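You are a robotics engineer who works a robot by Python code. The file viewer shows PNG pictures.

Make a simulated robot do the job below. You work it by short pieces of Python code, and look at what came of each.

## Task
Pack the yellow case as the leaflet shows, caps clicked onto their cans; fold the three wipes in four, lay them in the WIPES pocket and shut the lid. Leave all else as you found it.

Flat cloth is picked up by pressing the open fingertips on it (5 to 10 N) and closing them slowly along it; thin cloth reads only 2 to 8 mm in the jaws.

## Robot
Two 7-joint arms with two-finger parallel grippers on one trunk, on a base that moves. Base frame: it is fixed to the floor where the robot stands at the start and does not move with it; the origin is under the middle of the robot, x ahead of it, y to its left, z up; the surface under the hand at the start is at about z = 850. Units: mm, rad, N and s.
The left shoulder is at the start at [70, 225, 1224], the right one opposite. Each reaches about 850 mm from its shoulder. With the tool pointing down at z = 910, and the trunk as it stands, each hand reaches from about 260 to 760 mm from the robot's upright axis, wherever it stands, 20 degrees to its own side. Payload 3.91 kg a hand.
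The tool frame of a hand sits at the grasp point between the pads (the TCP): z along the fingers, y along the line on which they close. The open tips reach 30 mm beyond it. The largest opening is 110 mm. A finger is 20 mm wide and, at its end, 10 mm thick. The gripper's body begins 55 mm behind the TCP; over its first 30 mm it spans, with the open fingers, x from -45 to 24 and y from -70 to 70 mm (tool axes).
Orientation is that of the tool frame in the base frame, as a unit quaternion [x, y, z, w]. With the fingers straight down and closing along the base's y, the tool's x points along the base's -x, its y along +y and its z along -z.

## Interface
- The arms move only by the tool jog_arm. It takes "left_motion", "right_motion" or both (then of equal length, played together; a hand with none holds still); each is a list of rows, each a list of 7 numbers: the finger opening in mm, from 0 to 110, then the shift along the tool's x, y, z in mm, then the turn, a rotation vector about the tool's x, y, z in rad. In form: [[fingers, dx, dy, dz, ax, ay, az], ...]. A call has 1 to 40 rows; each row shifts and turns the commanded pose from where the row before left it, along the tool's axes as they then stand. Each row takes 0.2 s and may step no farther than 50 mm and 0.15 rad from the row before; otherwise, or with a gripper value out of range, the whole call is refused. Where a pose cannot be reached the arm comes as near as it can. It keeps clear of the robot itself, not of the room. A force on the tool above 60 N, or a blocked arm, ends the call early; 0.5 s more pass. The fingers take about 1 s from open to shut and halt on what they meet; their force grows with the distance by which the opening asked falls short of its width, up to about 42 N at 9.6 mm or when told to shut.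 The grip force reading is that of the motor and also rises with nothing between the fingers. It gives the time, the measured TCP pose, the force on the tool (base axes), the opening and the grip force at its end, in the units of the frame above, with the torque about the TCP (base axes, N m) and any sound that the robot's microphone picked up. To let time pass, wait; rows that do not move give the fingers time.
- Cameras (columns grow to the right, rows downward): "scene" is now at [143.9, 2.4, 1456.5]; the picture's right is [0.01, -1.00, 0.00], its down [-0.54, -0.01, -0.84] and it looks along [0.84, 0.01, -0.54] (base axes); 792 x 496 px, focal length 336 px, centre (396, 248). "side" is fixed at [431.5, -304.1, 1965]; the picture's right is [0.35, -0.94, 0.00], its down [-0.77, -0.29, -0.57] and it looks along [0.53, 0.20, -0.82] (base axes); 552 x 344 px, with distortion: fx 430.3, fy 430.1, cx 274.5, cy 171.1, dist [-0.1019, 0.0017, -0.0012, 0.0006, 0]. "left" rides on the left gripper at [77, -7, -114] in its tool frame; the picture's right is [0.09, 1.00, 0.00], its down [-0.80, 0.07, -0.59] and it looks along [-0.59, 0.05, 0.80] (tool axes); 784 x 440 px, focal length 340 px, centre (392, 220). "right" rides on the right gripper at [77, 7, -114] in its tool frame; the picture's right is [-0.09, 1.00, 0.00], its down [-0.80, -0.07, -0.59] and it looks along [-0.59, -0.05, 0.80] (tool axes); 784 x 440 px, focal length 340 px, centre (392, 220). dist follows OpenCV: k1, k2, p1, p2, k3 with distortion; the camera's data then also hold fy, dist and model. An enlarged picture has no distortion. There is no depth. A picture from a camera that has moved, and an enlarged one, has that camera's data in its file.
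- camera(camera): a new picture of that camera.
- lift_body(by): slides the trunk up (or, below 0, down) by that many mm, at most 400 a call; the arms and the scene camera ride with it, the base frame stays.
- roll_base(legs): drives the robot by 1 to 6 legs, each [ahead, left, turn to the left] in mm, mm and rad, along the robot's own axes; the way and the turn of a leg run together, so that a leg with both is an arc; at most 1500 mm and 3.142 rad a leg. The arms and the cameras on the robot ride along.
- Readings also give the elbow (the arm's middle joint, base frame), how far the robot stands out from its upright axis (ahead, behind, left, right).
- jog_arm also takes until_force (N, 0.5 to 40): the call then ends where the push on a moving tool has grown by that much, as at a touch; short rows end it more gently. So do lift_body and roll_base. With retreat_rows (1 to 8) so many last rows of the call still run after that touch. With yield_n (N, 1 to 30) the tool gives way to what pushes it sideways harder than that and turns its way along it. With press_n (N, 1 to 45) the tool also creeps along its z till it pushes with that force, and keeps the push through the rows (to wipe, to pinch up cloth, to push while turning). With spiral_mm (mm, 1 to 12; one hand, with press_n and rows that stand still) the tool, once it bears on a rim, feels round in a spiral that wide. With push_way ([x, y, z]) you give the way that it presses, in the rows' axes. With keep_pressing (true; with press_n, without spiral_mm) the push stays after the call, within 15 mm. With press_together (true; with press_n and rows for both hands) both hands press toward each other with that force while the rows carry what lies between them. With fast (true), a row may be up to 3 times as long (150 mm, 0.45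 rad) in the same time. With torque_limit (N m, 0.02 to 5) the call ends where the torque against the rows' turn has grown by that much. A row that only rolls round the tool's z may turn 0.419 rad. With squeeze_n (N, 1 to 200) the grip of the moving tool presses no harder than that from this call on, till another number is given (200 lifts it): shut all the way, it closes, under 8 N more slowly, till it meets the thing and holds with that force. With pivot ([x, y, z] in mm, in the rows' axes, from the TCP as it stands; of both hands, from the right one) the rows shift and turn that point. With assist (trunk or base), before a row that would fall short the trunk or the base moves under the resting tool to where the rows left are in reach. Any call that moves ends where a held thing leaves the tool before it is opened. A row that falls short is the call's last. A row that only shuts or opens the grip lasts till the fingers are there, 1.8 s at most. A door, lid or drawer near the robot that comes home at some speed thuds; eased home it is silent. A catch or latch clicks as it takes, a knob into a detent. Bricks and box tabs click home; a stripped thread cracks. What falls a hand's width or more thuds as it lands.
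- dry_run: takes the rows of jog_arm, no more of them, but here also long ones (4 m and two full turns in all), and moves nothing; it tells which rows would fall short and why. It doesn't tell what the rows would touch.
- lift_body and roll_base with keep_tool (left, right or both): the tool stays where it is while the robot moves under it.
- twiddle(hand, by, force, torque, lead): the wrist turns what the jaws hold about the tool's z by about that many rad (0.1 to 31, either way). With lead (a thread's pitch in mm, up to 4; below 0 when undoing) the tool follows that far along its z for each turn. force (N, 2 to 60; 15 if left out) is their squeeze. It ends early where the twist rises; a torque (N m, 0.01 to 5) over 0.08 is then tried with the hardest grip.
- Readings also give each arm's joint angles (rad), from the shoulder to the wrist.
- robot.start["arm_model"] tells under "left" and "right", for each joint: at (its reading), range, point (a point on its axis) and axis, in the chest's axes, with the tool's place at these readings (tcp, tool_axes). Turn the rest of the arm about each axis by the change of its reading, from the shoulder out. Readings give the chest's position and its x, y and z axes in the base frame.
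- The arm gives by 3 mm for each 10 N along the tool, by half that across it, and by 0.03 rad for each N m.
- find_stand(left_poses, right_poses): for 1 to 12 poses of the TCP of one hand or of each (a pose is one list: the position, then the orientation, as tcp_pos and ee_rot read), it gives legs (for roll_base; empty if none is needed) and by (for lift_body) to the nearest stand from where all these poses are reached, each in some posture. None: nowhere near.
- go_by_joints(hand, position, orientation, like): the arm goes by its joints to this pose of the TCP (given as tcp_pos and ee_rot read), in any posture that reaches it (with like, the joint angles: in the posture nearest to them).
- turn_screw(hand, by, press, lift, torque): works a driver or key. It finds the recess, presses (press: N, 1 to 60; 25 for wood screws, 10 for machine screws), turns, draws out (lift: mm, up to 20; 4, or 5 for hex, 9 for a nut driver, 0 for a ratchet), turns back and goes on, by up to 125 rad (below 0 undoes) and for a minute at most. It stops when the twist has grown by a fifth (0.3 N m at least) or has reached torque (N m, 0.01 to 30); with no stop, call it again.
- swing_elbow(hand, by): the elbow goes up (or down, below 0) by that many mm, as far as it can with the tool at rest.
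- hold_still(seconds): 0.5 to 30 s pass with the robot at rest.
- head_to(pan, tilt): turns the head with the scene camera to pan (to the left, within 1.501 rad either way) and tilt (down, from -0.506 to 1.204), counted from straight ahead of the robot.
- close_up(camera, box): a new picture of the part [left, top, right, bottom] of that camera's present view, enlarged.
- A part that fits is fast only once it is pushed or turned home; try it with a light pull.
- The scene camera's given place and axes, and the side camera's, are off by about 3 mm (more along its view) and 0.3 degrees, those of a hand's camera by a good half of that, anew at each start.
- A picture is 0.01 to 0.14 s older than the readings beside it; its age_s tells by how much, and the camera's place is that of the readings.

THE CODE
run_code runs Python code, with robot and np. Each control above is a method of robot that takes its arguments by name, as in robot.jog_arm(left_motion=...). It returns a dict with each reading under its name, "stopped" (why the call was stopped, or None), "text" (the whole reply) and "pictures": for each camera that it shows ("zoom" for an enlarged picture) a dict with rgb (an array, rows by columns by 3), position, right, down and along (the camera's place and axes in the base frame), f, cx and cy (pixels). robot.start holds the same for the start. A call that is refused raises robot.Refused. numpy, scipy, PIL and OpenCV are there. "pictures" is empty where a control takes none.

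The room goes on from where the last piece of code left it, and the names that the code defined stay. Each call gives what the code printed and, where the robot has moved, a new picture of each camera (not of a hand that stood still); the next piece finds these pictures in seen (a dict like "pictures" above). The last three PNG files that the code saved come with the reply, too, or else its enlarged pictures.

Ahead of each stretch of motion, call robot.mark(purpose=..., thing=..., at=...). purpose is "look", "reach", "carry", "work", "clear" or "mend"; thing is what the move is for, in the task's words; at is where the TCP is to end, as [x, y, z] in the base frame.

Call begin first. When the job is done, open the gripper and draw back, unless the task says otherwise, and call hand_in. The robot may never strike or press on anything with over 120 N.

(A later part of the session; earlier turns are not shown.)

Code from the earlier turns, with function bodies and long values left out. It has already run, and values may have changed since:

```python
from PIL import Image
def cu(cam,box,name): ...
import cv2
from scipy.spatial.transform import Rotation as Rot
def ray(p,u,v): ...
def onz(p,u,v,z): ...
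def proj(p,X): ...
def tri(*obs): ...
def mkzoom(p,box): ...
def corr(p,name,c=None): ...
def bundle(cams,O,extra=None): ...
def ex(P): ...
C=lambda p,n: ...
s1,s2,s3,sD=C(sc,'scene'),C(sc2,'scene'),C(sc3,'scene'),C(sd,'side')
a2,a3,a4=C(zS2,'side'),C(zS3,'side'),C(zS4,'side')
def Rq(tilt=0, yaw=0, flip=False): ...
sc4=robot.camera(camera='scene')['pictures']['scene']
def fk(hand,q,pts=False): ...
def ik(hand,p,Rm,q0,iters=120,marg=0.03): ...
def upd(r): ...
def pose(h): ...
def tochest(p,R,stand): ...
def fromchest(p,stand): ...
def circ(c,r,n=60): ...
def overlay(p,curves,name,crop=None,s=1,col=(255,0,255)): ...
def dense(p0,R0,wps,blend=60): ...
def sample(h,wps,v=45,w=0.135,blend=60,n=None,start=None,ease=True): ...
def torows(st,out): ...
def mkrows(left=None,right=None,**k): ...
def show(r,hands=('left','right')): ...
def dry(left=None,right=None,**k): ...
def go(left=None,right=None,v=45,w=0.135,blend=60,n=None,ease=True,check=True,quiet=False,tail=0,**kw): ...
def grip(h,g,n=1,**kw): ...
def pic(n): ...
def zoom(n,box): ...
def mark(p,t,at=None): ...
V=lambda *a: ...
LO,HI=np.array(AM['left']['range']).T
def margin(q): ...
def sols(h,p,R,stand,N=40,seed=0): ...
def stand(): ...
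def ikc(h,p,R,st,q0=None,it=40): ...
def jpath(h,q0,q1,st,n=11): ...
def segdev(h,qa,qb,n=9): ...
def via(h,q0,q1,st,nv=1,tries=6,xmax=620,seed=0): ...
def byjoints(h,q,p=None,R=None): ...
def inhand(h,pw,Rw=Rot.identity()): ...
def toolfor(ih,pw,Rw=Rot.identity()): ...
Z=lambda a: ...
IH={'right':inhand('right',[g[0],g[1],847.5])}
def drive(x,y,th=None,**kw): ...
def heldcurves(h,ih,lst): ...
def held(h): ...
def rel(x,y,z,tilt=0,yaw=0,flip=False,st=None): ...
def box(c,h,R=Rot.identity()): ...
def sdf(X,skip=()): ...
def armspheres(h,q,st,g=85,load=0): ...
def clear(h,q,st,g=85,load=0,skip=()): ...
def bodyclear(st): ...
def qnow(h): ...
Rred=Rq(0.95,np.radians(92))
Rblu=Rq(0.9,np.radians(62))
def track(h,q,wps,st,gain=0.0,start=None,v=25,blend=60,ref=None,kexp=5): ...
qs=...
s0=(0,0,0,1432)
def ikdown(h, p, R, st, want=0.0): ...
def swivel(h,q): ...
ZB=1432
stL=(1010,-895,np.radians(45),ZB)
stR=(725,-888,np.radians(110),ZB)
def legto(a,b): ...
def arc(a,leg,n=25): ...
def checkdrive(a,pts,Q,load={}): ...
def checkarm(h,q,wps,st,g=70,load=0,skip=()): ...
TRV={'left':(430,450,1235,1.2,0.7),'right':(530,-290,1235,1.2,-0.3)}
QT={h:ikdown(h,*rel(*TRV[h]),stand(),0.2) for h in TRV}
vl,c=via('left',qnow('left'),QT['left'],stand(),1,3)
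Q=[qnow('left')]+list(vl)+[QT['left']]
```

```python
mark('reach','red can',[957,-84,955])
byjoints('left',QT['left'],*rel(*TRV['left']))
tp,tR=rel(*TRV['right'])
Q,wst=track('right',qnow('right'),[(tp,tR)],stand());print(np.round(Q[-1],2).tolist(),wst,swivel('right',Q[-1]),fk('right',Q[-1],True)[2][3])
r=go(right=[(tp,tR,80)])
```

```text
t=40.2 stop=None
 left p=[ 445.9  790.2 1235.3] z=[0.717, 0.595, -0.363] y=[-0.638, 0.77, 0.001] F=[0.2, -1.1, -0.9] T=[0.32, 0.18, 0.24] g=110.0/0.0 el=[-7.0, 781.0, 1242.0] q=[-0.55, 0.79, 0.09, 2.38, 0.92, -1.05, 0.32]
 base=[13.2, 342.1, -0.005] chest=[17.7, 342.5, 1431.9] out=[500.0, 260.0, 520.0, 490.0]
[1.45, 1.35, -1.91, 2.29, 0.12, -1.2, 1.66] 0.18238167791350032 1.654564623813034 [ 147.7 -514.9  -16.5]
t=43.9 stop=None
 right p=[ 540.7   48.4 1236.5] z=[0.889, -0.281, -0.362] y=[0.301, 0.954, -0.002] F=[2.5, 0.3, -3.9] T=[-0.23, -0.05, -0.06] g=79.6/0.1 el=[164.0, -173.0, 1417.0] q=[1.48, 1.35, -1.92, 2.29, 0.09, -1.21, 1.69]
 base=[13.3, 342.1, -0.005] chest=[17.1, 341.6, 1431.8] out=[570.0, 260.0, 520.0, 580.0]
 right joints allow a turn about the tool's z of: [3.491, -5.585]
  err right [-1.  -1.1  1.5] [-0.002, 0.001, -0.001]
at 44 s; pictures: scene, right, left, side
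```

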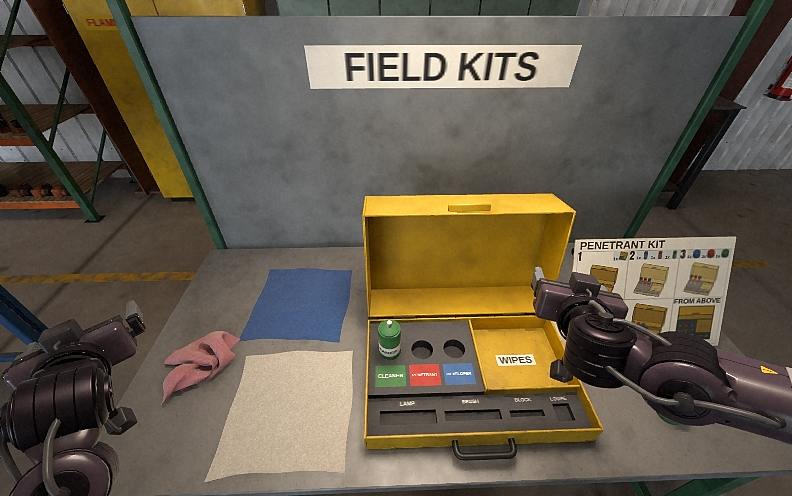

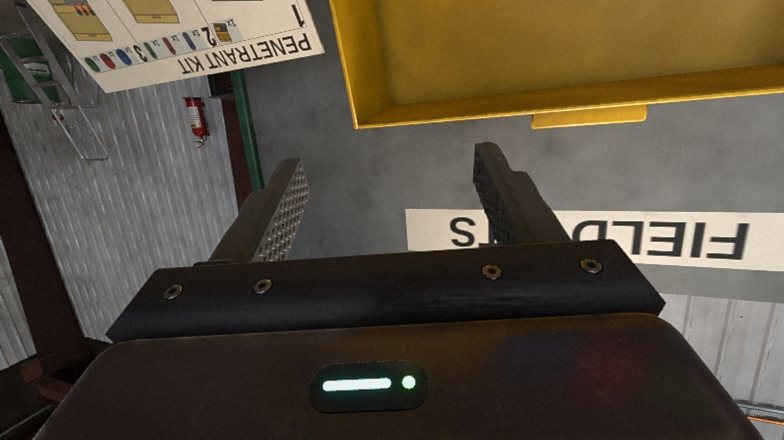

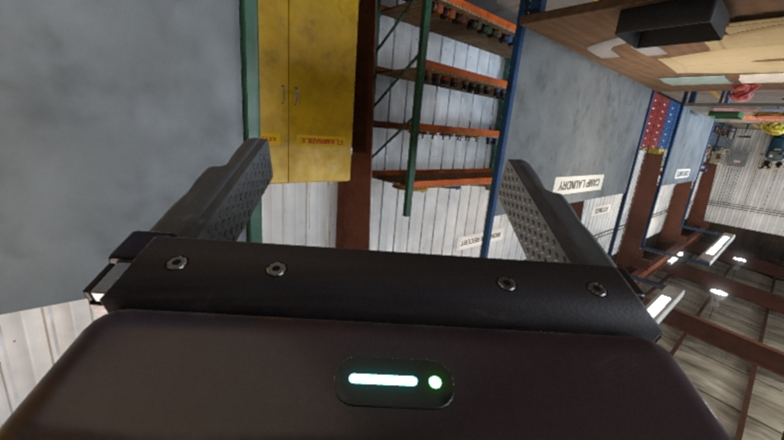

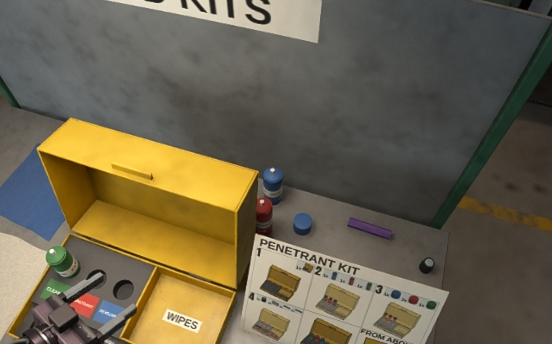

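```python
r=upd(robot.swing_elbow(hand='right',by=-280));show(r,['right'])
QN={h:qnow(h) for h in('left','right')}
stL=(1050,-900,np.radians(45),ZB)
checkdrive(stand(),[(40,-700,0),(725,-888,110)],QN)
qr=checkarm('right',QN['right'],[(V(957,-260,1130),Rq(1.0,np.radians(90))),(V(957,-180,1010),Rred),(V(957,-84,955),Rred)],stR)
checkdrive(stR,[(660,-1130,75),(1050,-900,45)],QN,{'right':108})
ql=checkarm('left',QN['left'],[(V(1000,-200,1050),Rblu),(V(1055,-78,955),Rblu)],stL)
checkdrive(stL,[(100,-800,0),(13,230,0)],QN,{'right':108,'left':108})
```

```text
t=47.1 stop=None
 right p=[ 541.3   49.2 1236. ] z=[0.888, -0.28, -0.364] y=[0.3, 0.954, -0.004] F=[3.0, 0.7, -1.4] T=[-0.08, 0.3, -0.23] g=79.6/0.0 el=[87.0, -50.0, 1183.0] q=[-0.06, 0.61, -0.35, 2.26, 0.76, -1.02, 0.16]
 base=[13.2, 342.1, -0.005] chest=[16.7, 342.4, 1433.0] out=[570.0, 260.0, 520.0, 460.0]
 right hand out of reach, approached as far as the arm can: row 1
 to (40, -700) leg [29.41, -1042.03, 0.0] body (96, 'legR') {'left': (275, 'case', 11), 'right': (212, 'lid', 23)}
 to (725, -888) leg [279.96, -783.92, 1.92] body (35, 'legR') {'left': (303, 'leaflet', 20), 'right': (36, 'board', 3)}
  right worst 0.1 clear (24, 'lid', 14) end (24, 'lid', 14) [0.43, 0.42, -0.01, 0.78, -0.12, -0.3, 0.43] margin 0.26
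 to (660, -1130) leg [-242.69, 76.68, -0.61] body (35, 'legR') {'left': (339, 'table', 11), 'right': (12, 'leaflet', 26)}
 to (1050, -900) leg [398.72, -225.31, -0.52] body (50, 'board') {'left': (23, 'board', 12), 'right': (19, 'board', 23)}
  left worst 0.1 clear (11, 'leaflet', 3) end (12, 'board', 20) [0.16, 0.65, 0.06, 0.98, -0.31, -0.26, 0.65] margin 0.16
 to (100, -800) leg [-861.39, 467.87, -0.79] body (40, 'legR') {'left': (13, 'leaflet', 26), 'right': (272, 'board', 9)}
 to (13, 230) leg [-87.0, 1030.0, 0.0] body (50, 'legR') {'left': (220, 'case', 26), 'right': (198, 'leaflet', 26)}
at 47 s; pictures: scene, side
```

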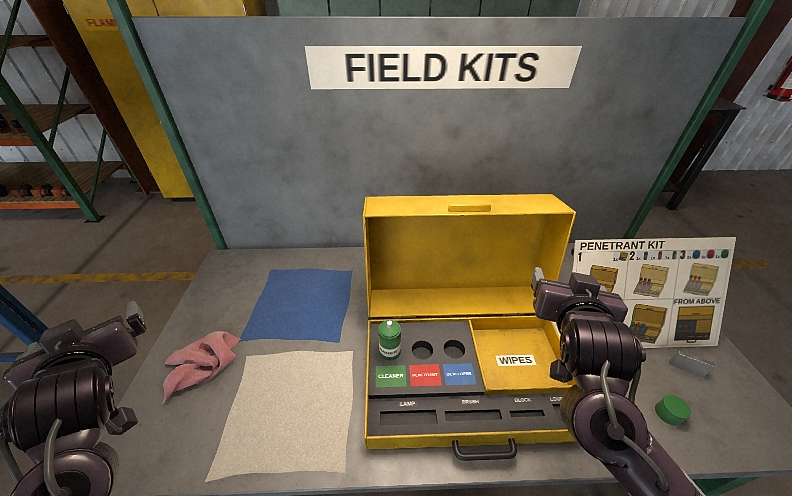

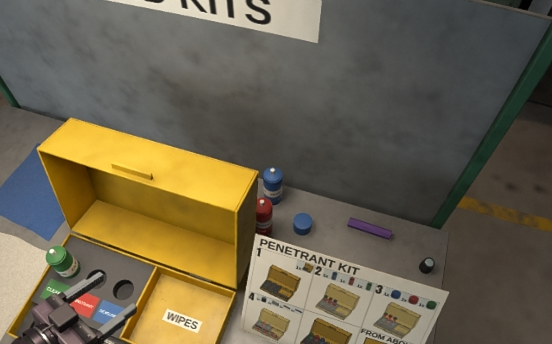

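```python
s4=C(sc4,'scene')
print(onz(s4,735,217,0),onz(s4,757,108,0),onz(s3,662,192,0),onz(s3,735,157,0),onz(s3,440,170,0))
Image.fromarray(cv2.resize(sc4['rgb'][0:330,480:792],None,fx=2.5,fy=2.5)).save('a.png')
```

```text
[ -665.1 -1929.8     0. ] [ -583.  -2961.3     0. ] [ 1205.5 -3595.      0. ] [ 1218.4 -5204.7     0. ] [ 2636.4 -2126.5     0. ]
at 47 s; pictures: a.png
```

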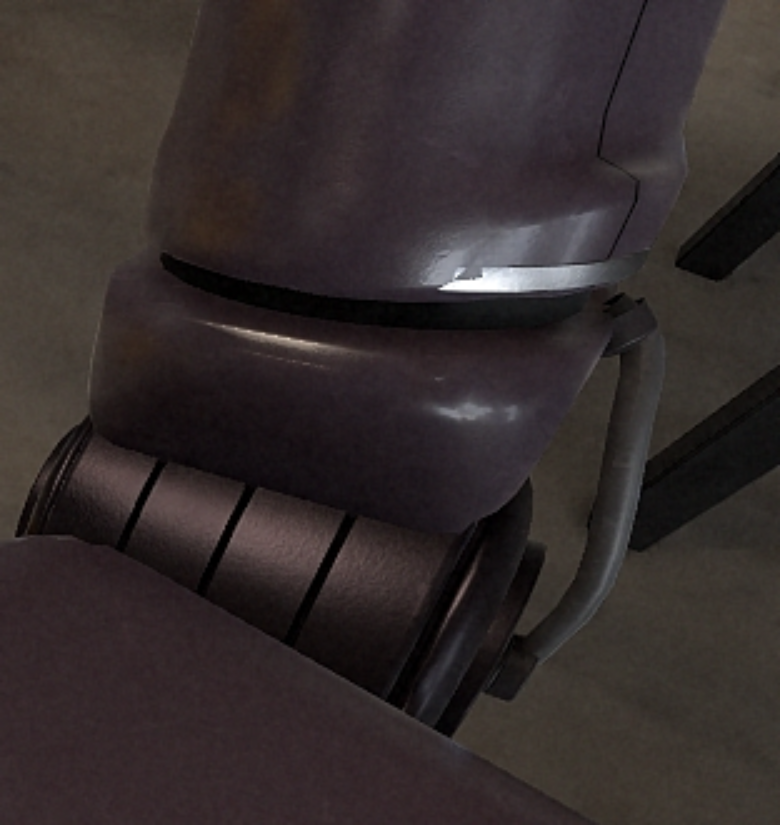

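```python
def drives(pts,**kw):
    a=stand();legs=[]
    for b in pts:
        b=(b[0],b[1],np.radians(b[2]),a[3]);legs.append(legto(a,b));a=b
    r=upd(robot.roll_base(legs=legs,**kw));show(r);return r
checkdrive(stand(),[(30,-700,0),(705,-925,108)],QN)
r=drives([(30,-700,0),(705,-925,108)])
```

```text
to (30, -700) leg [19.41, -1042.06, 0.0] body (105, 'legR') {'left': (276, 'case', 11), 'right': (212, 'lid', 23)}
 to (705, -925) leg [250.15, -790.24, 1.88] body (71, 'legR') {'left': (312, 'leaflet', 20), 'right': (56, 'leaflet', 11)}
t=57.5 stop=None
 left p=[ 158.5 -653.3 1235.1] z=[-0.787, 0.498, -0.363] y=[-0.535, -0.845, 0.0] F=[2.6, -0.6, -2.4] T=[-0.08, 0.52, 0.25] g=110.0/0.1 el=[307.0, -1080.0, 1243.0] q=[-0.55, 0.79, 0.08, 2.38, 0.93, -1.05, 0.32]
 right p=[ 833.8 -334.2 1236.5] z=[-0.007, 0.932, -0.362] y=[-1.0, -0.009, -0.004] F=[-0.3, 2.5, -2.5] T=[0.03, -0.03, 0.04] g=79.6/0.1 el=[1069.0, -735.0, 1183.0] q=[-0.06, 0.61, -0.35, 2.27, 0.76, -1.02, 0.16]
 base=[716.0, -929.7, 1.881] chest=[716.4, -923.0, 1432.9] out=[570.0, 260.0, 520.0, 470.0]
 cut short: leg 2
at 58 s; pictures: scene, right, left, side
```

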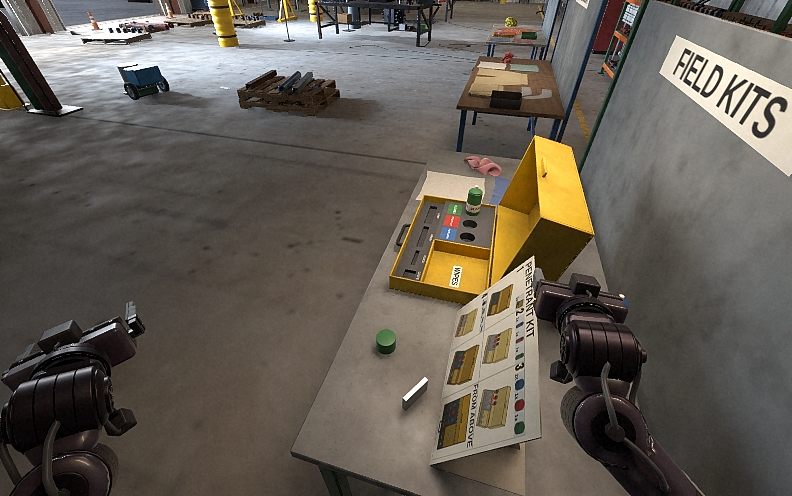

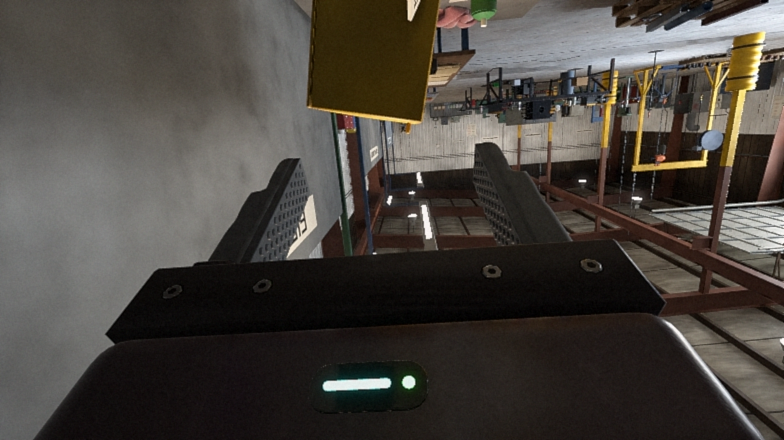

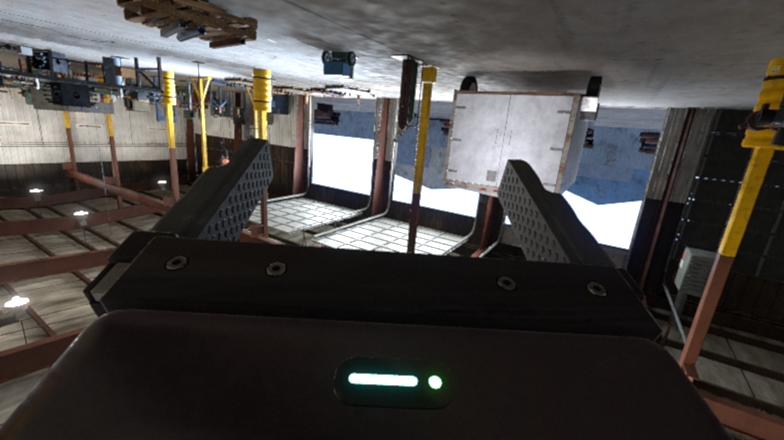

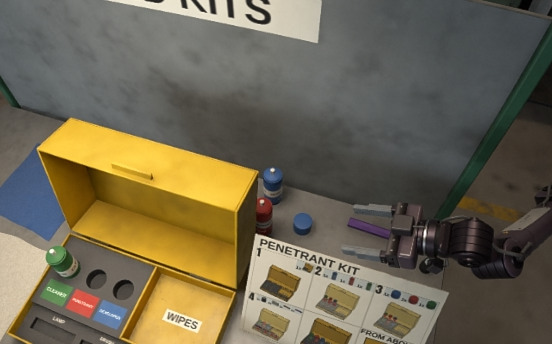

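```python
QN={h:qnow(h) for h in('left','right')}
r=drives([(725,-890,110)])
Rred=Rq(0.95,np.radians(94));RC=V(957,-76.3,0)
wp=[(V(945,-270,1150),Rq(1.0,np.radians(92)),76),(V(963,-185,1020),Rred,76)]
qr=checkarm('right',qnow('right'),wp,stand())
checkarm('right',qr,[(V(957,-84,955),Rred)],stand())
print(dry(right=wp+[(V(957,-84,955),Rred)]))
r=go(right=wp,blend=80)
```

```text
t=59.0 stop=None
 left p=[ 157.4 -630.8 1234.6] z=[-0.807, 0.466, -0.364] y=[-0.501, -0.865, 0.003] F=[1.4, -0.4, -2.6] T=[0.06, 0.5, 0.3] g=110.0/0.1 el=[322.0, -1055.0, 1243.0] q=[-0.54, 0.79, 0.08, 2.38, 0.93, -1.05, 0.32]
 right p=[ 819.7 -285.4 1234.3] z=[-0.044, 0.93, -0.365] y=[-0.999, -0.049, -0.004] F=[-2.1, 0.5, -2.9] T=[0.05, -0.31, -0.3] g=79.6/0.0 el=[1070.0, -681.0, 1183.0] q=[-0.06, 0.61, -0.35, 2.26, 0.76, -1.02, 0.16]
 base=[726.7, -882.6, 1.919] chest=[725.7, -878.5, 1432.8] out=[580.0, 260.0, 520.0, 470.0]
  right worst 0.1 clear (46, 'board', 3) end (65, 'board', 3) [-0.07, 0.44, 0.2, 1.53, -0.22, -0.57, 0.53] margin 0.25
  right worst 0.1 clear (26, 'lid', 14) end (26, 'lid', 14) [0.4, 0.42, 0.03, 0.81, -0.16, -0.3, 0.4] margin 0.78
every row is in reach
t=61.4 stop=None
 right p=[ 963.4 -188.  1020.9] z=[-0.058, 0.811, -0.582] y=[-0.997, -0.073, -0.003] F=[-1.7, 0.1, 0.2] T=[-0.17, -0.47, -0.08] g=75.7/0.1 el=[1035.0, -697.0, 1162.0] q=[-0.07, 0.43, 0.2, 1.54, -0.22, -0.58, 0.52]
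 base=[726.8, -882.8, 1.919] chest=[726.4, -882.2, 1433.2] out=[620.0, 260.0, 520.0, 520.0]
 right joints allow a turn about the tool's z of: [1.92, -4.538]
  err right [ 0.4 -3.   0.9] [-0.0, -0.003, 0.004]
at 61 s; pictures: scene, right, left, side
```

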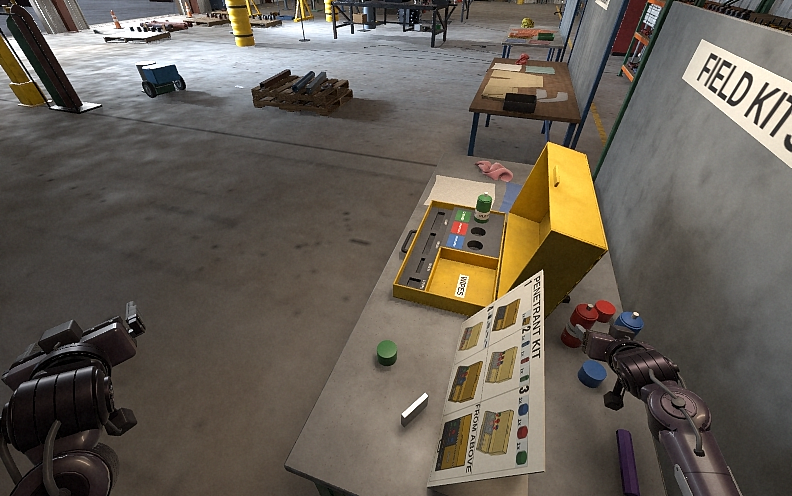

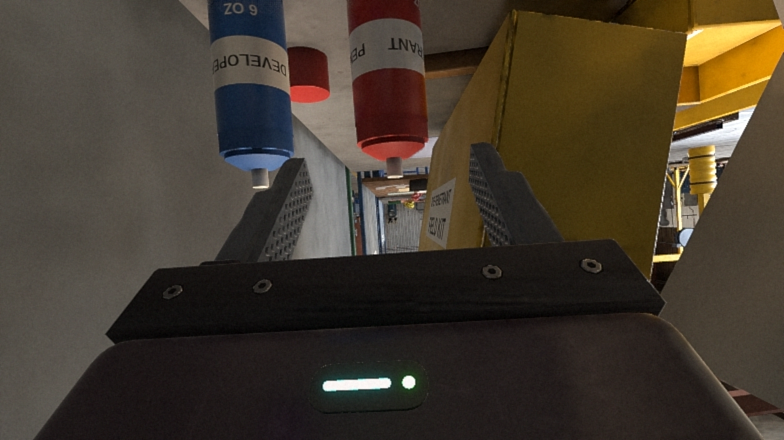

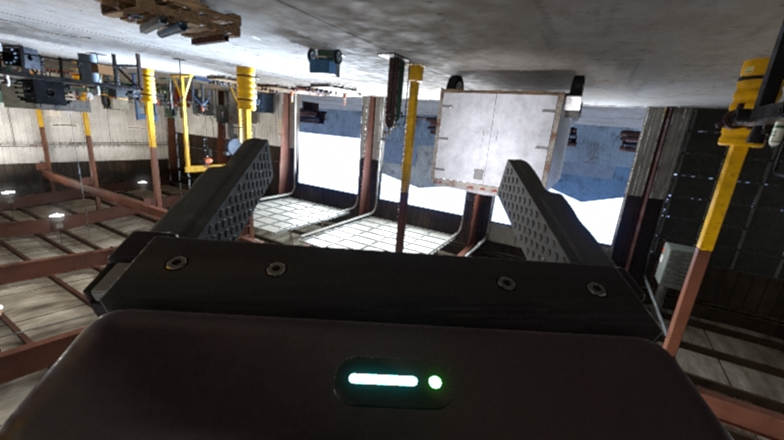

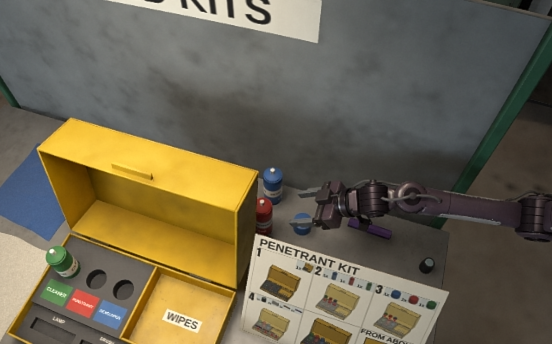

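```python
zr5=zoom('right',[190,0,550,202]);zs5=zoom('scene',[530,270,690,400]);pr5=pic('right');ps5=pic('scene')
Image.fromarray(zr5['rgb']).save('a.png');Image.fromarray(zs5['rgb']).save('b.png')
zs6=zoom('scene',[480,130,700,330]);Image.fromarray(zs6['rgb']).save('c.png')
```

```text
at 61 s; pictures: a.png, b.png, c.png
```

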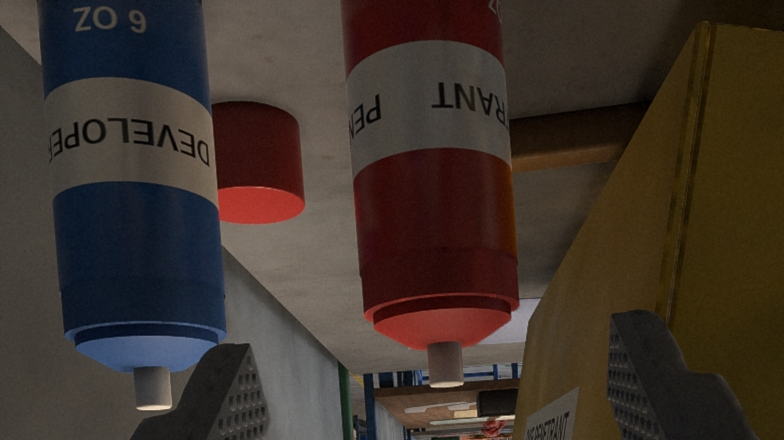

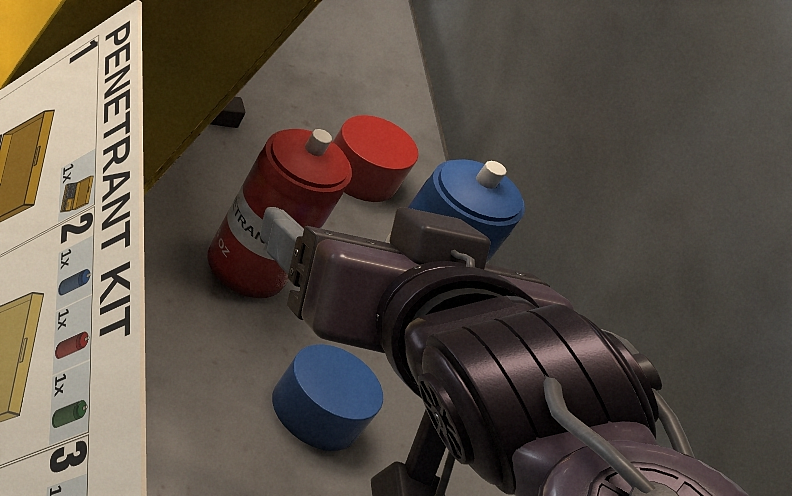

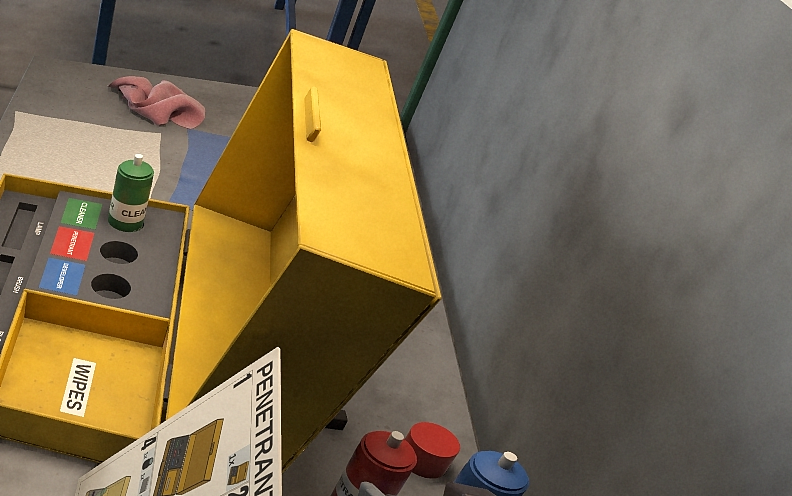

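```python
print('red',tri((zr5,447,384),(zs5,321,135),(a2,179,177)))
print('blue',tri((zr5,154,407),(zs5,495,168),(a2,216,69)))
print('bcap',tri((zs5,333,382),(a2,320,242)))
print('rcap',onz(zs5,379,142,886),tri((zr5,253,204),(zs5,379,142)))
print('brush tip top',onz(zs5,243,112,864),onz(zs5,242,98,864),'bottom',onz(zs5,238,127,848),onz(zs5,211,124,848))
print('brush handle bottom',onz(zr5,512,118,848),onz(zr5,645,101,848))
print('lid back top R',tri((zs6,441,297),(a4,471,117)),'front top R',tri((zs6,300,246),(a4,432,184)),'L',tri((zs6,291,30),(a4,82,79)),tri((zs6,386,61),(a4,143,24)))
print('table back edge',onz(zs5,409,0,848),onz(zs5,446,160,848),onz(zr5,0,28,848),onz(zr5,345,372,848))
print('lid bottom back R',[onz(zr5,700,22,z) for z in(870,880,890)])
print('green in hole',tri((zs6,138,157),(pic('side'),61,251)))
```

```text
red (array([956. , -75.2, 996.9]), [1.4, 2.3, 1.4])
blue (array([1058. ,  -67.2,  997.7]), [1.1, 2.0, 1.3])
bcap (array([ 993.1, -182.2,  892.5]), [2.7, 2.7])
rcap [1042.3   50.8  886. ] (array([1043.8,   52.7,  884.5]), [0.7, 0.7])
brush tip top [952.9  70.3 864. ] [952.6  86.1 864. ] bottom [954.2  68.6 848. ] [933.6  64.4 848. ]
brush handle bottom [910.1  54.6 848. ] [844.5  44.4 848. ]
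lid back top R (array([ 924.8,  -84.9, 1181. ]), [0.2, 0.2]) front top R (array([ 803.6,  -83.4, 1203.7]), [0.9, 0.9]) L (array([ 787.2,  406.9, 1206.6]), [0.6, 0.6]) (array([ 911.6,  414.3, 1180.4]), [0.6, 0.6])
table back edge [1103.4  281.2  848. ] [1108.4   89.2  848. ] [1115.4  -41.2  848. ] [1091.5  952.   848. ]
lid bottom back R [array([856.8, -58.6, 870. ]), array([863.9, -75.9, 880. ]), array([871. , -93.2, 890. ])]
green in hole (array([ 634.3,  312.4, 1036.4]), [2.9, 2.9])
at 61 s; pictures: none, as the robot has not moved
```

```python
RC=V(956.2,-76,848);BC=V(1058.5,-67.5,848);RCAP=V(1043,52,848);BCAP=V(997,-181.5,848)
G=V(RC[0],RC[1]-2,942)
mark('reach','red can',G)
r=go(right=[(G,Rred,74)],v=30)
r=grip('right',0,squeeze_n=35)
IH['right']=inhand('right',RC)
z=zoom('right',[250,0,550,260])
overlay(z,heldcurves('right',IH['right'],[(0,26.5),(50,26.5),(85,26.5),(122,26.5)]),'a.png',None,1.5)
```

```text
t=63.4 stop=None
 right p=[955.9 -77.5 942.3] z=[-0.057, 0.814, -0.578] y=[-0.998, -0.066, 0.005] F=[-1.9, 0.3, -1.3] T=[-0.18, -0.39, -0.14] g=75.7/0.1 el=[974.0, -565.0, 1198.0] q=[0.48, 0.4, 0.02, 0.67, -0.14, -0.23, 0.36]
 base=[726.8, -882.8, 1.919] chest=[726.0, -881.2, 1433.2] out=[720.0, 260.0, 520.0, 540.0]
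 right joints allow a turn about the tool's z of: [5.411, -5.411]
  err right [-0.3  0.5  0.3] [0.004, 0.006, -0.003]
t=64.7 stop=None
 right p=[956.2 -77.1 943.1] z=[-0.055, 0.812, -0.58] y=[-0.998, -0.065, 0.003] F=[-2.6, -0.4, -0.8] T=[-0.22, -0.41, -0.25] g=52.5/32.2 el=[974.0, -564.0, 1199.0] q=[0.49, 0.4, 0.02, 0.67, -0.14, -0.23, 0.36]
 base=[726.8, -882.8, 1.919] chest=[725.9, -881.4, 1433.2] out=[720.0, 260.0, 520.0, 540.0]
 right joints allow a turn about the tool's z of: [5.411, -5.411]
at 65 s; pictures: scene, right, side, a.png
```

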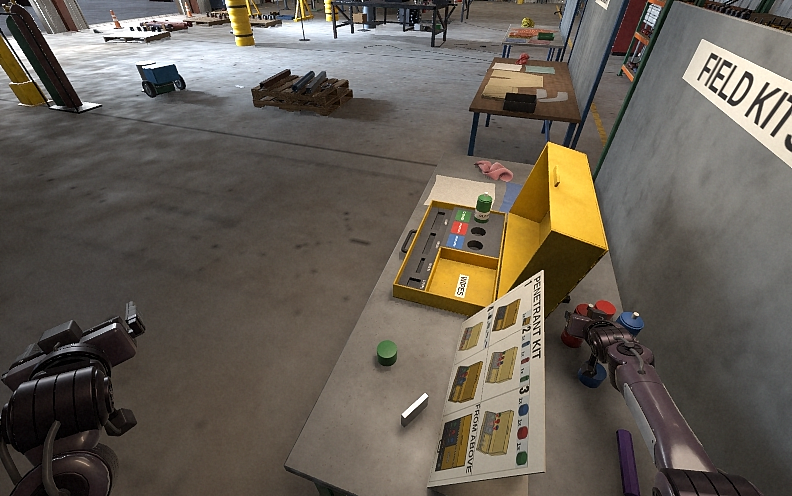

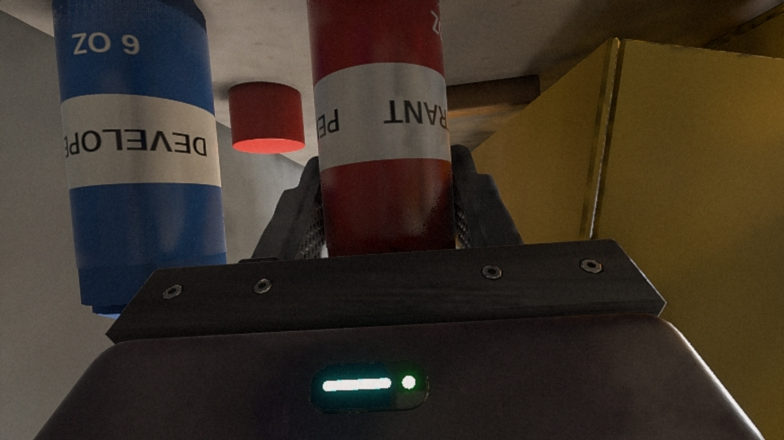

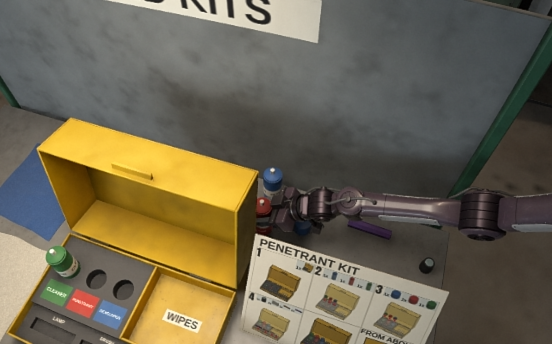

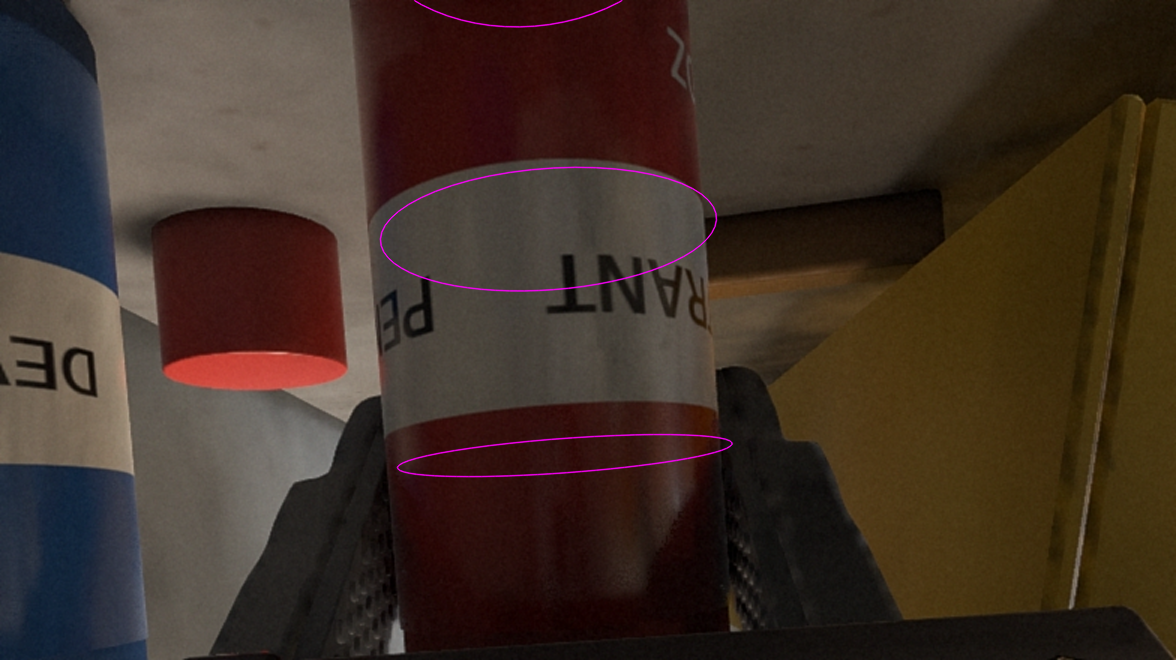

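```python
zbr=z
print(IH['right'][0])
print('brush end bottom',onz(z,940/1.5,190/1.5,848),'mid',onz(z,710/1.5,218/1.5,848),'rcap',onz(z,254/1.5,369/1.5,886))
p0,R0=pose('right')
for T in((470,-290,1250,1.2,-0.3),(480,-250,1250,1.2,-0.1)):
    wp=[(p0+[0,-30,60],R0,0),(V(945,-230,1190),Rq(1.05,np.radians(94))),rel(*T)]
    qr=checkarm('right',qnow('right'),wp,stand(),55,95);print(dry(right=wp))
    for mid in((660,-1100,75),(700,-1120,70),(680,-1080,65)):
        checkdrive(stand(),[mid,(1040,-905,45)],{'left':qnow('left'),'right':qr},{'right':95})
```

```text
[76.8 -0.4 56.1]
brush end bottom [835.   45.2 848. ] mid [902.9  55.5 848. ] rcap [1046.8   51.8  886. ]
  right worst 0.3 clear (24, 'table', 26) end (25, 'board', 3) [-0.2, 0.75, -0.41, 2.46, 1.02, -1.02, 0.05] margin 0.05
every row is in reach
 to (660, -1100) leg [-217.47, 77.31, -0.61] body (30, 'legR') {'left': (334, 'table', 11), 'right': (25, 'board', 3)}
 to (1040, -905) leg [363.01, -234.26, -0.52] body (57, 'board') {'left': (33, 'board', 12), 'right': (54, 'board', 23)}
 to (700, -1120) leg [-242.09, 27.25, -0.7] body (30, 'legR') {'left': (331, 'table', 11), 'right': (10, 'board', 20)}
 to (1040, -905) leg [366.91, -172.6, -0.44] body (57, 'board') {'left': (33, 'board', 12), 'right': (106, 'board', 23)}
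 to (680, -1080) leg [-204.27, 39.06, -0.78] body (30, 'legR') {'left': (308, 'leaflet', 15), 'right': (1, 'board', 20)}
 to (1040, -905) leg [351.62, -195.51, -0.35] body (57, 'board') {'left': (33, 'board', 12), 'right': (109, 'board', 23)}
  right worst 4.6 clear (-12, 'board', 3) end (-12, 'board', 3) [-0.22, 1.08, -0.34, 2.46, 0.47, -1.01, 0.75] margin 0.05
every row is in reach
 to (660, -1100) leg [-217.47, 77.31, -0.61] body (30, 'legR') {'left': (334, 'table', 11), 'right': (-12, 'board', 3)}
 to (1040, -905) leg [363.01, -234.26, -0.52] body (57, 'board') {'left': (33, 'board', 12), 'right': (29, 'board', 23)}
 to (700, -1120) leg [-242.09, 27.25, -0.7] body (30, 'legR') {'left': (331, 'table', 11), 'right': (-12, 'board', 3)}
 to (1040, -905) leg [366.91, -172.6, -0.44] body (57, 'board') {'left': (33, 'board', 12), 'right': (76, 'board', 23)}
 to (680, -1080) leg [-204.27, 39.06, -0.78] body (30, 'legR') {'left': (308, 'leaflet', 15), 'right': (-12, 'board', 3)}
 to (1040, -905) leg [351.62, -195.51, -0.35] body (57, 'board') {'left': (33, 'board', 12), 'right': (77, 'board', 23)}
at 65 s; pictures: scene, side
```

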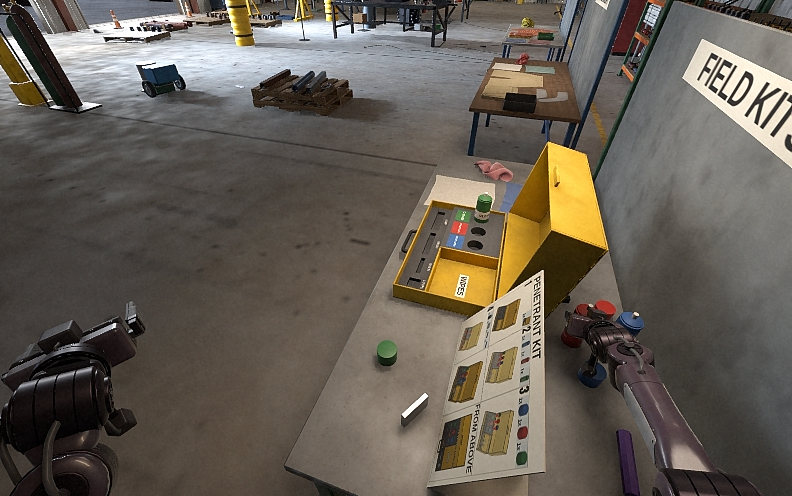

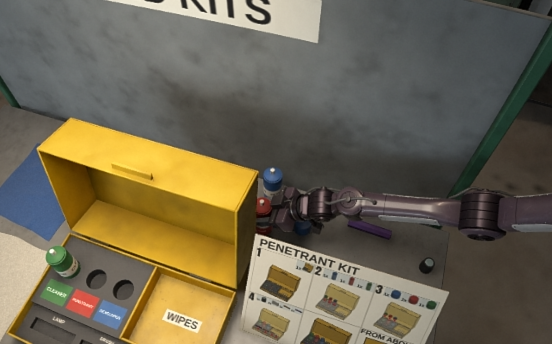

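```python
TRV['right']=(510,-320,1240,1.2,-0.35)
wp=[(p0+[0,-30,60],R0,0),(V(945,-230,1180),Rq(1.05,np.radians(94))),rel(*TRV['right'])]
qr=checkarm('right',qnow('right'),wp,stand(),55,95)
checkdrive(stand(),[(640,-1150,74),(1030,-915,45)],{'left':qnow('left'),'right':qr},{'right':95})
mark('carry','red can',[635,268,958])
r=go(right=wp,blend=60)
checkdrive(stand(),[(640,-1150,74),(1030,-915,45)],{'left':qnow('left'),'right':qnow('right')},{'right':95})
```

```text
right worst 0.2 clear (23, 'table', 26) end (34, 'board', 3) [-0.18, 0.67, -0.23, 2.32, 0.7, -1.03, 0.25] margin 0.19
 to (640, -1150) leg [-268.43, 97.55, -0.63] body (30, 'legR') {'left': (343, 'table', 11), 'right': (23, 'board', 20)}
 to (1030, -915) leg [404.73, -219.1, -0.51] body (70, 'board') {'left': (43, 'board', 12), 'right': (75, 'board', 23)}
t=67.5 stop=None
 right p=[ 853.3 -295.3 1239.6] z=[0.002, 0.932, -0.363] y=[-1.0, 0.0, -0.003] F=[0.2, 1.9, -4.5] T=[-0.01, 0.07, 0.12] g=52.5/31.8 el=[1094.0, -697.0, 1195.0] q=[-0.16, 0.67, -0.25, 2.32, 0.72, -1.03, 0.24]
 base=[726.8, -882.8, 1.919] chest=[726.1, -882.2, 1432.6] out=[550.0, 260.0, 520.0, 480.0]
 right joints allow a turn about the tool's z of: [1.92, -4.363]
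  err right [-0.3 -1.1 -0.4] [-0.0, -0.003, 0.001]
 to (640, -1150) leg [-268.43, 97.55, -0.63] body (30, 'legR') {'left': (343, 'table', 11), 'right': (24, 'board', 20)}
 to (1030, -915) leg [404.73, -219.1, -0.51] body (70, 'board') {'left': (43, 'board', 12), 'right': (71, 'board', 23)}
at 67 s; pictures: scene, right, side
```

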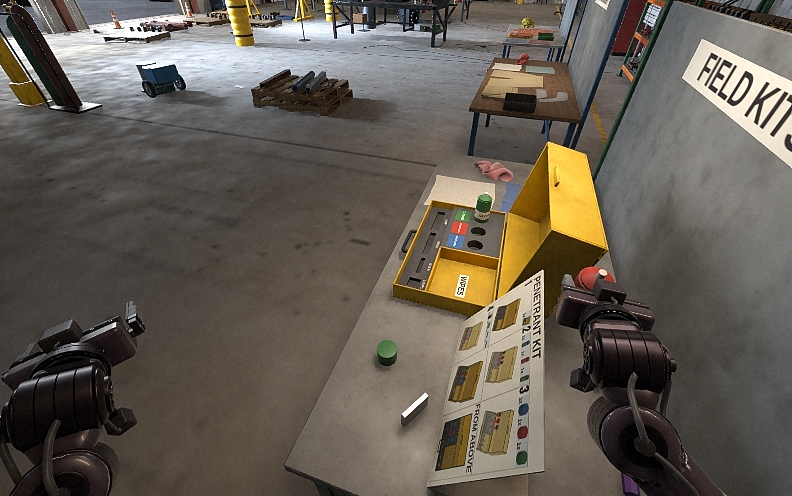

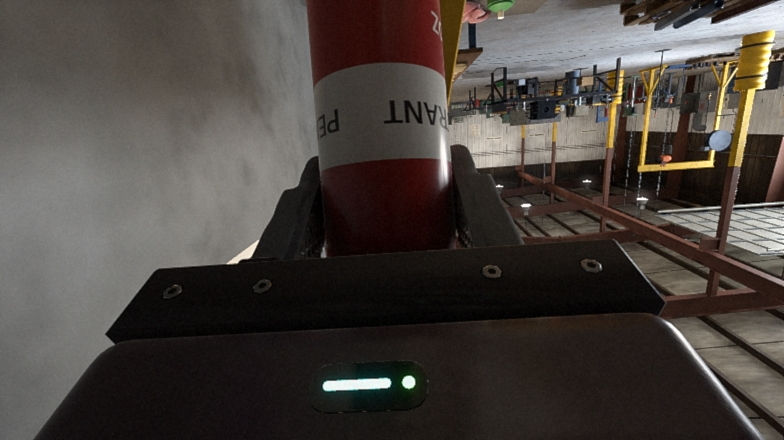

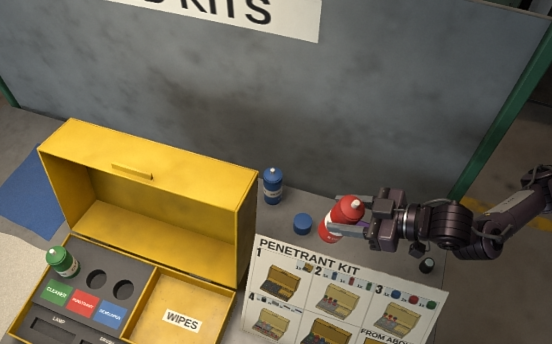

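```python
z=zoom('side',[310,185,390,250]);overlay(z,heldcurves('right',IH['right'],[(0,26.5),(122,26.5),(147.5,6.3)]),'a.png',None,1.5)
Qs={'left':qnow('left'),'right':qnow('right')}
checkdrive(stand(),[(605,-1160,76),(1025,-915,45)],Qs,{'right':95})
mark('reach','blue can',[1055,-76,942])
r=drives([(605,-1160,76),(1025,-915,45)])
```

```text
to (605, -1160) leg [-274.5, 138.03, -0.59] body (30, 'legR') {'left': (351, 'table', 11), 'right': (30, 'board', 3)}
 to (1025, -915) leg [425.22, -247.92, -0.54] body (71, 'legR') {'left': (48, 'board', 12), 'right': (61, 'board', 23)}
t=72.7 stop=None
 left p=[1013.7 -289.  1235.4] z=[0.079, 0.928, -0.364] y=[-0.996, 0.086, 0.002] F=[1.8, -1.8, -0.5] T=[0.15, 0.45, 0.37] g=110.0/0.1 el=[701.0, -616.0, 1243.0] q=[-0.54, 0.79, 0.08, 2.38, 0.93, -1.05, 0.32]
 right p=[1615.8 -775.4 1239.2] z=[0.845, 0.392, -0.363] y=[-0.422, 0.907, -0.002] F=[-0.2, 2.1, -3.7] T=[-0.23, 0.05, -0.24] g=52.5/32.6 el=[1353.0, -1163.0, 1195.0] q=[-0.16, 0.67, -0.25, 2.32, 0.72, -1.03, 0.24]
 base=[1028.5, -909.9, 0.788] chest=[1030.1, -908.8, 1432.6] out=[550.0, 260.0, 520.0, 480.0]
at 73 s; pictures: scene, right, left, side, a.png
```

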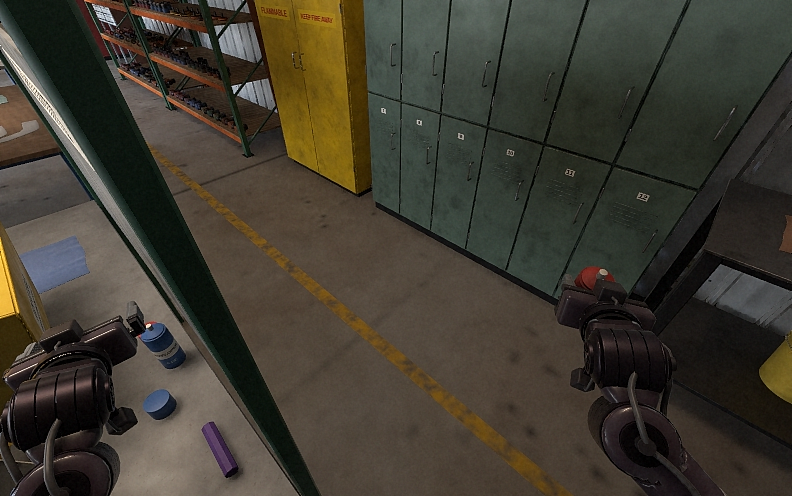

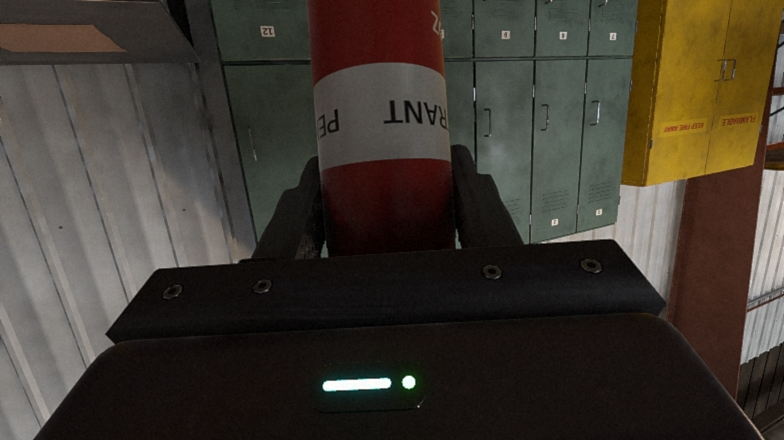

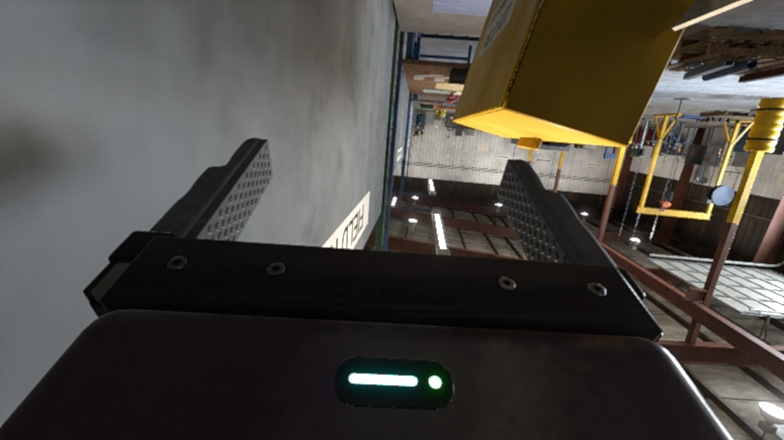

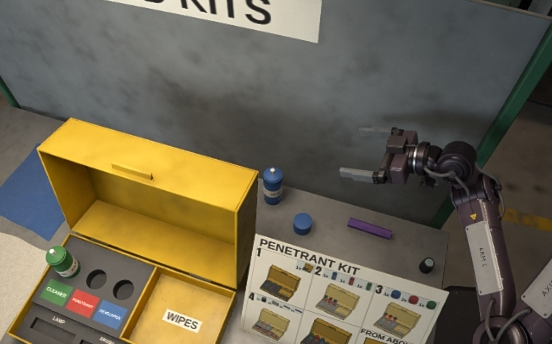

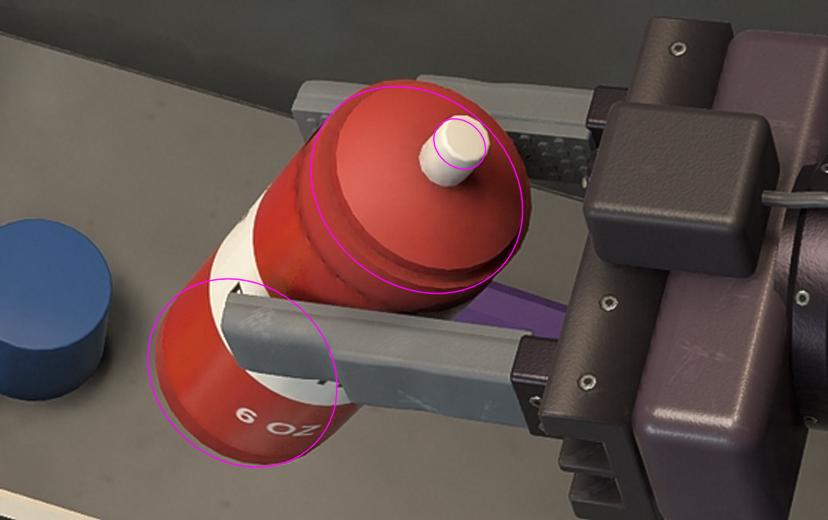

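```python
hd=np.radians(58);Rblu=Rq(0.92,hd);dv=V(np.cos(hd),np.sin(hd),0)
G=V(BC[0],BC[1],942)-dv*9
pre=G-dv*85+[0,0,55]
wp=[(V(1005,-215,1110),Rq(1.0,np.radians(70)),70),(pre,Rblu,68)]
ql=checkarm('left',qnow('left'),wp,stand(),68)
checkarm('left',ql,[(G,Rblu)],stand(),68)
print(dry(left=wp+[(G,Rblu)]))
```

```text
left worst 0.0 clear (5, 'leaflet', 6) end (5, 'leaflet', 6) [-0.19, 0.68, 0.26, 1.39, -0.39, -0.31, 0.74] margin 0.17
  left worst 0.1 clear (6, 'leaflet', 6) end (14, 'board', 20) [0.31, 0.62, -0.0, 0.78, -0.34, -0.14, 0.54] margin 0.74
every row is in reach
at 73 s; pictures: scene, side
```

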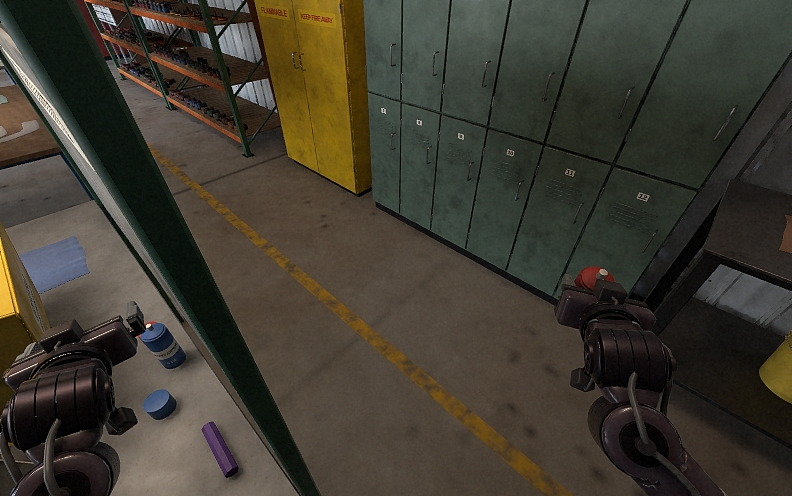

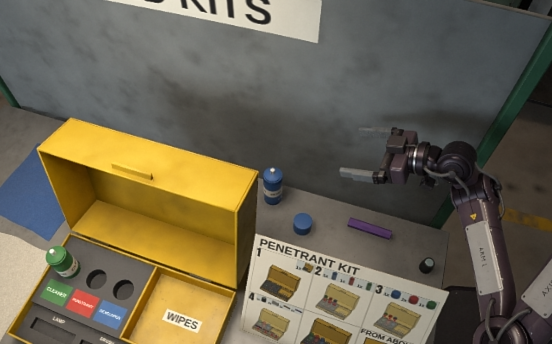

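```python
hd=np.radians(63);Rblu=Rq(0.9,hd);dv=V(np.cos(hd),np.sin(hd),0)
G=V(BC[0],BC[1],942)-dv*9
pre=G-dv*62+[0,0,80]
wp=[(V(1020,-190,1130),Rq(1.0,np.radians(72)),70),(pre,Rblu,68)]
ql=checkarm('left',qnow('left'),wp,stand(),68)
checkarm('left',ql,[(G,Rblu)],stand(),68)
r=go(left=wp)
z=zoom('left',[200,0,600,225])
overlay(z,[circ([BC[0],BC[1],848+h_],r_) for h_,r_ in((0,26.5),(122,26.5),(147.5,6.3))]+[circ([RCAP[0],RCAP[1],886],26.5)],'a.png',None,1.5)
```

```text
left worst 0.1 clear (13, 'leaflet', 3) end (13, 'leaflet', 3) [-0.09, 0.61, 0.29, 1.42, -0.4, -0.49, 0.7] margin 0.18
  left worst 0.1 clear (1, 'leaflet', 3) end (13, 'board', 20) [0.29, 0.57, 0.07, 0.83, -0.28, -0.25, 0.51] margin 0.79
t=74.9 stop=None
 left p=[1025.  -130.6 1022.3] z=[0.356, 0.702, -0.617] y=[-0.892, 0.453, 0.0] F=[0.8, 0.2, -0.6] T=[0.0, 0.3, 0.25] g=67.0/0.0 el=[795.0, -580.0, 1187.0] q=[-0.07, 0.6, 0.31, 1.4, -0.41, -0.49, 0.68]
 base=[1028.5, -910.0, 0.788] chest=[1029.3, -908.6, 1432.4] out=[590.0, 260.0, 600.0, 480.0]
 left joints allow a turn about the tool's z of: [4.712, -5.934]
  err left [-1.3  0.2  0.3] [0.006, -0.003, 0.001]
at 75 s; pictures: scene, left, side, a.png
```

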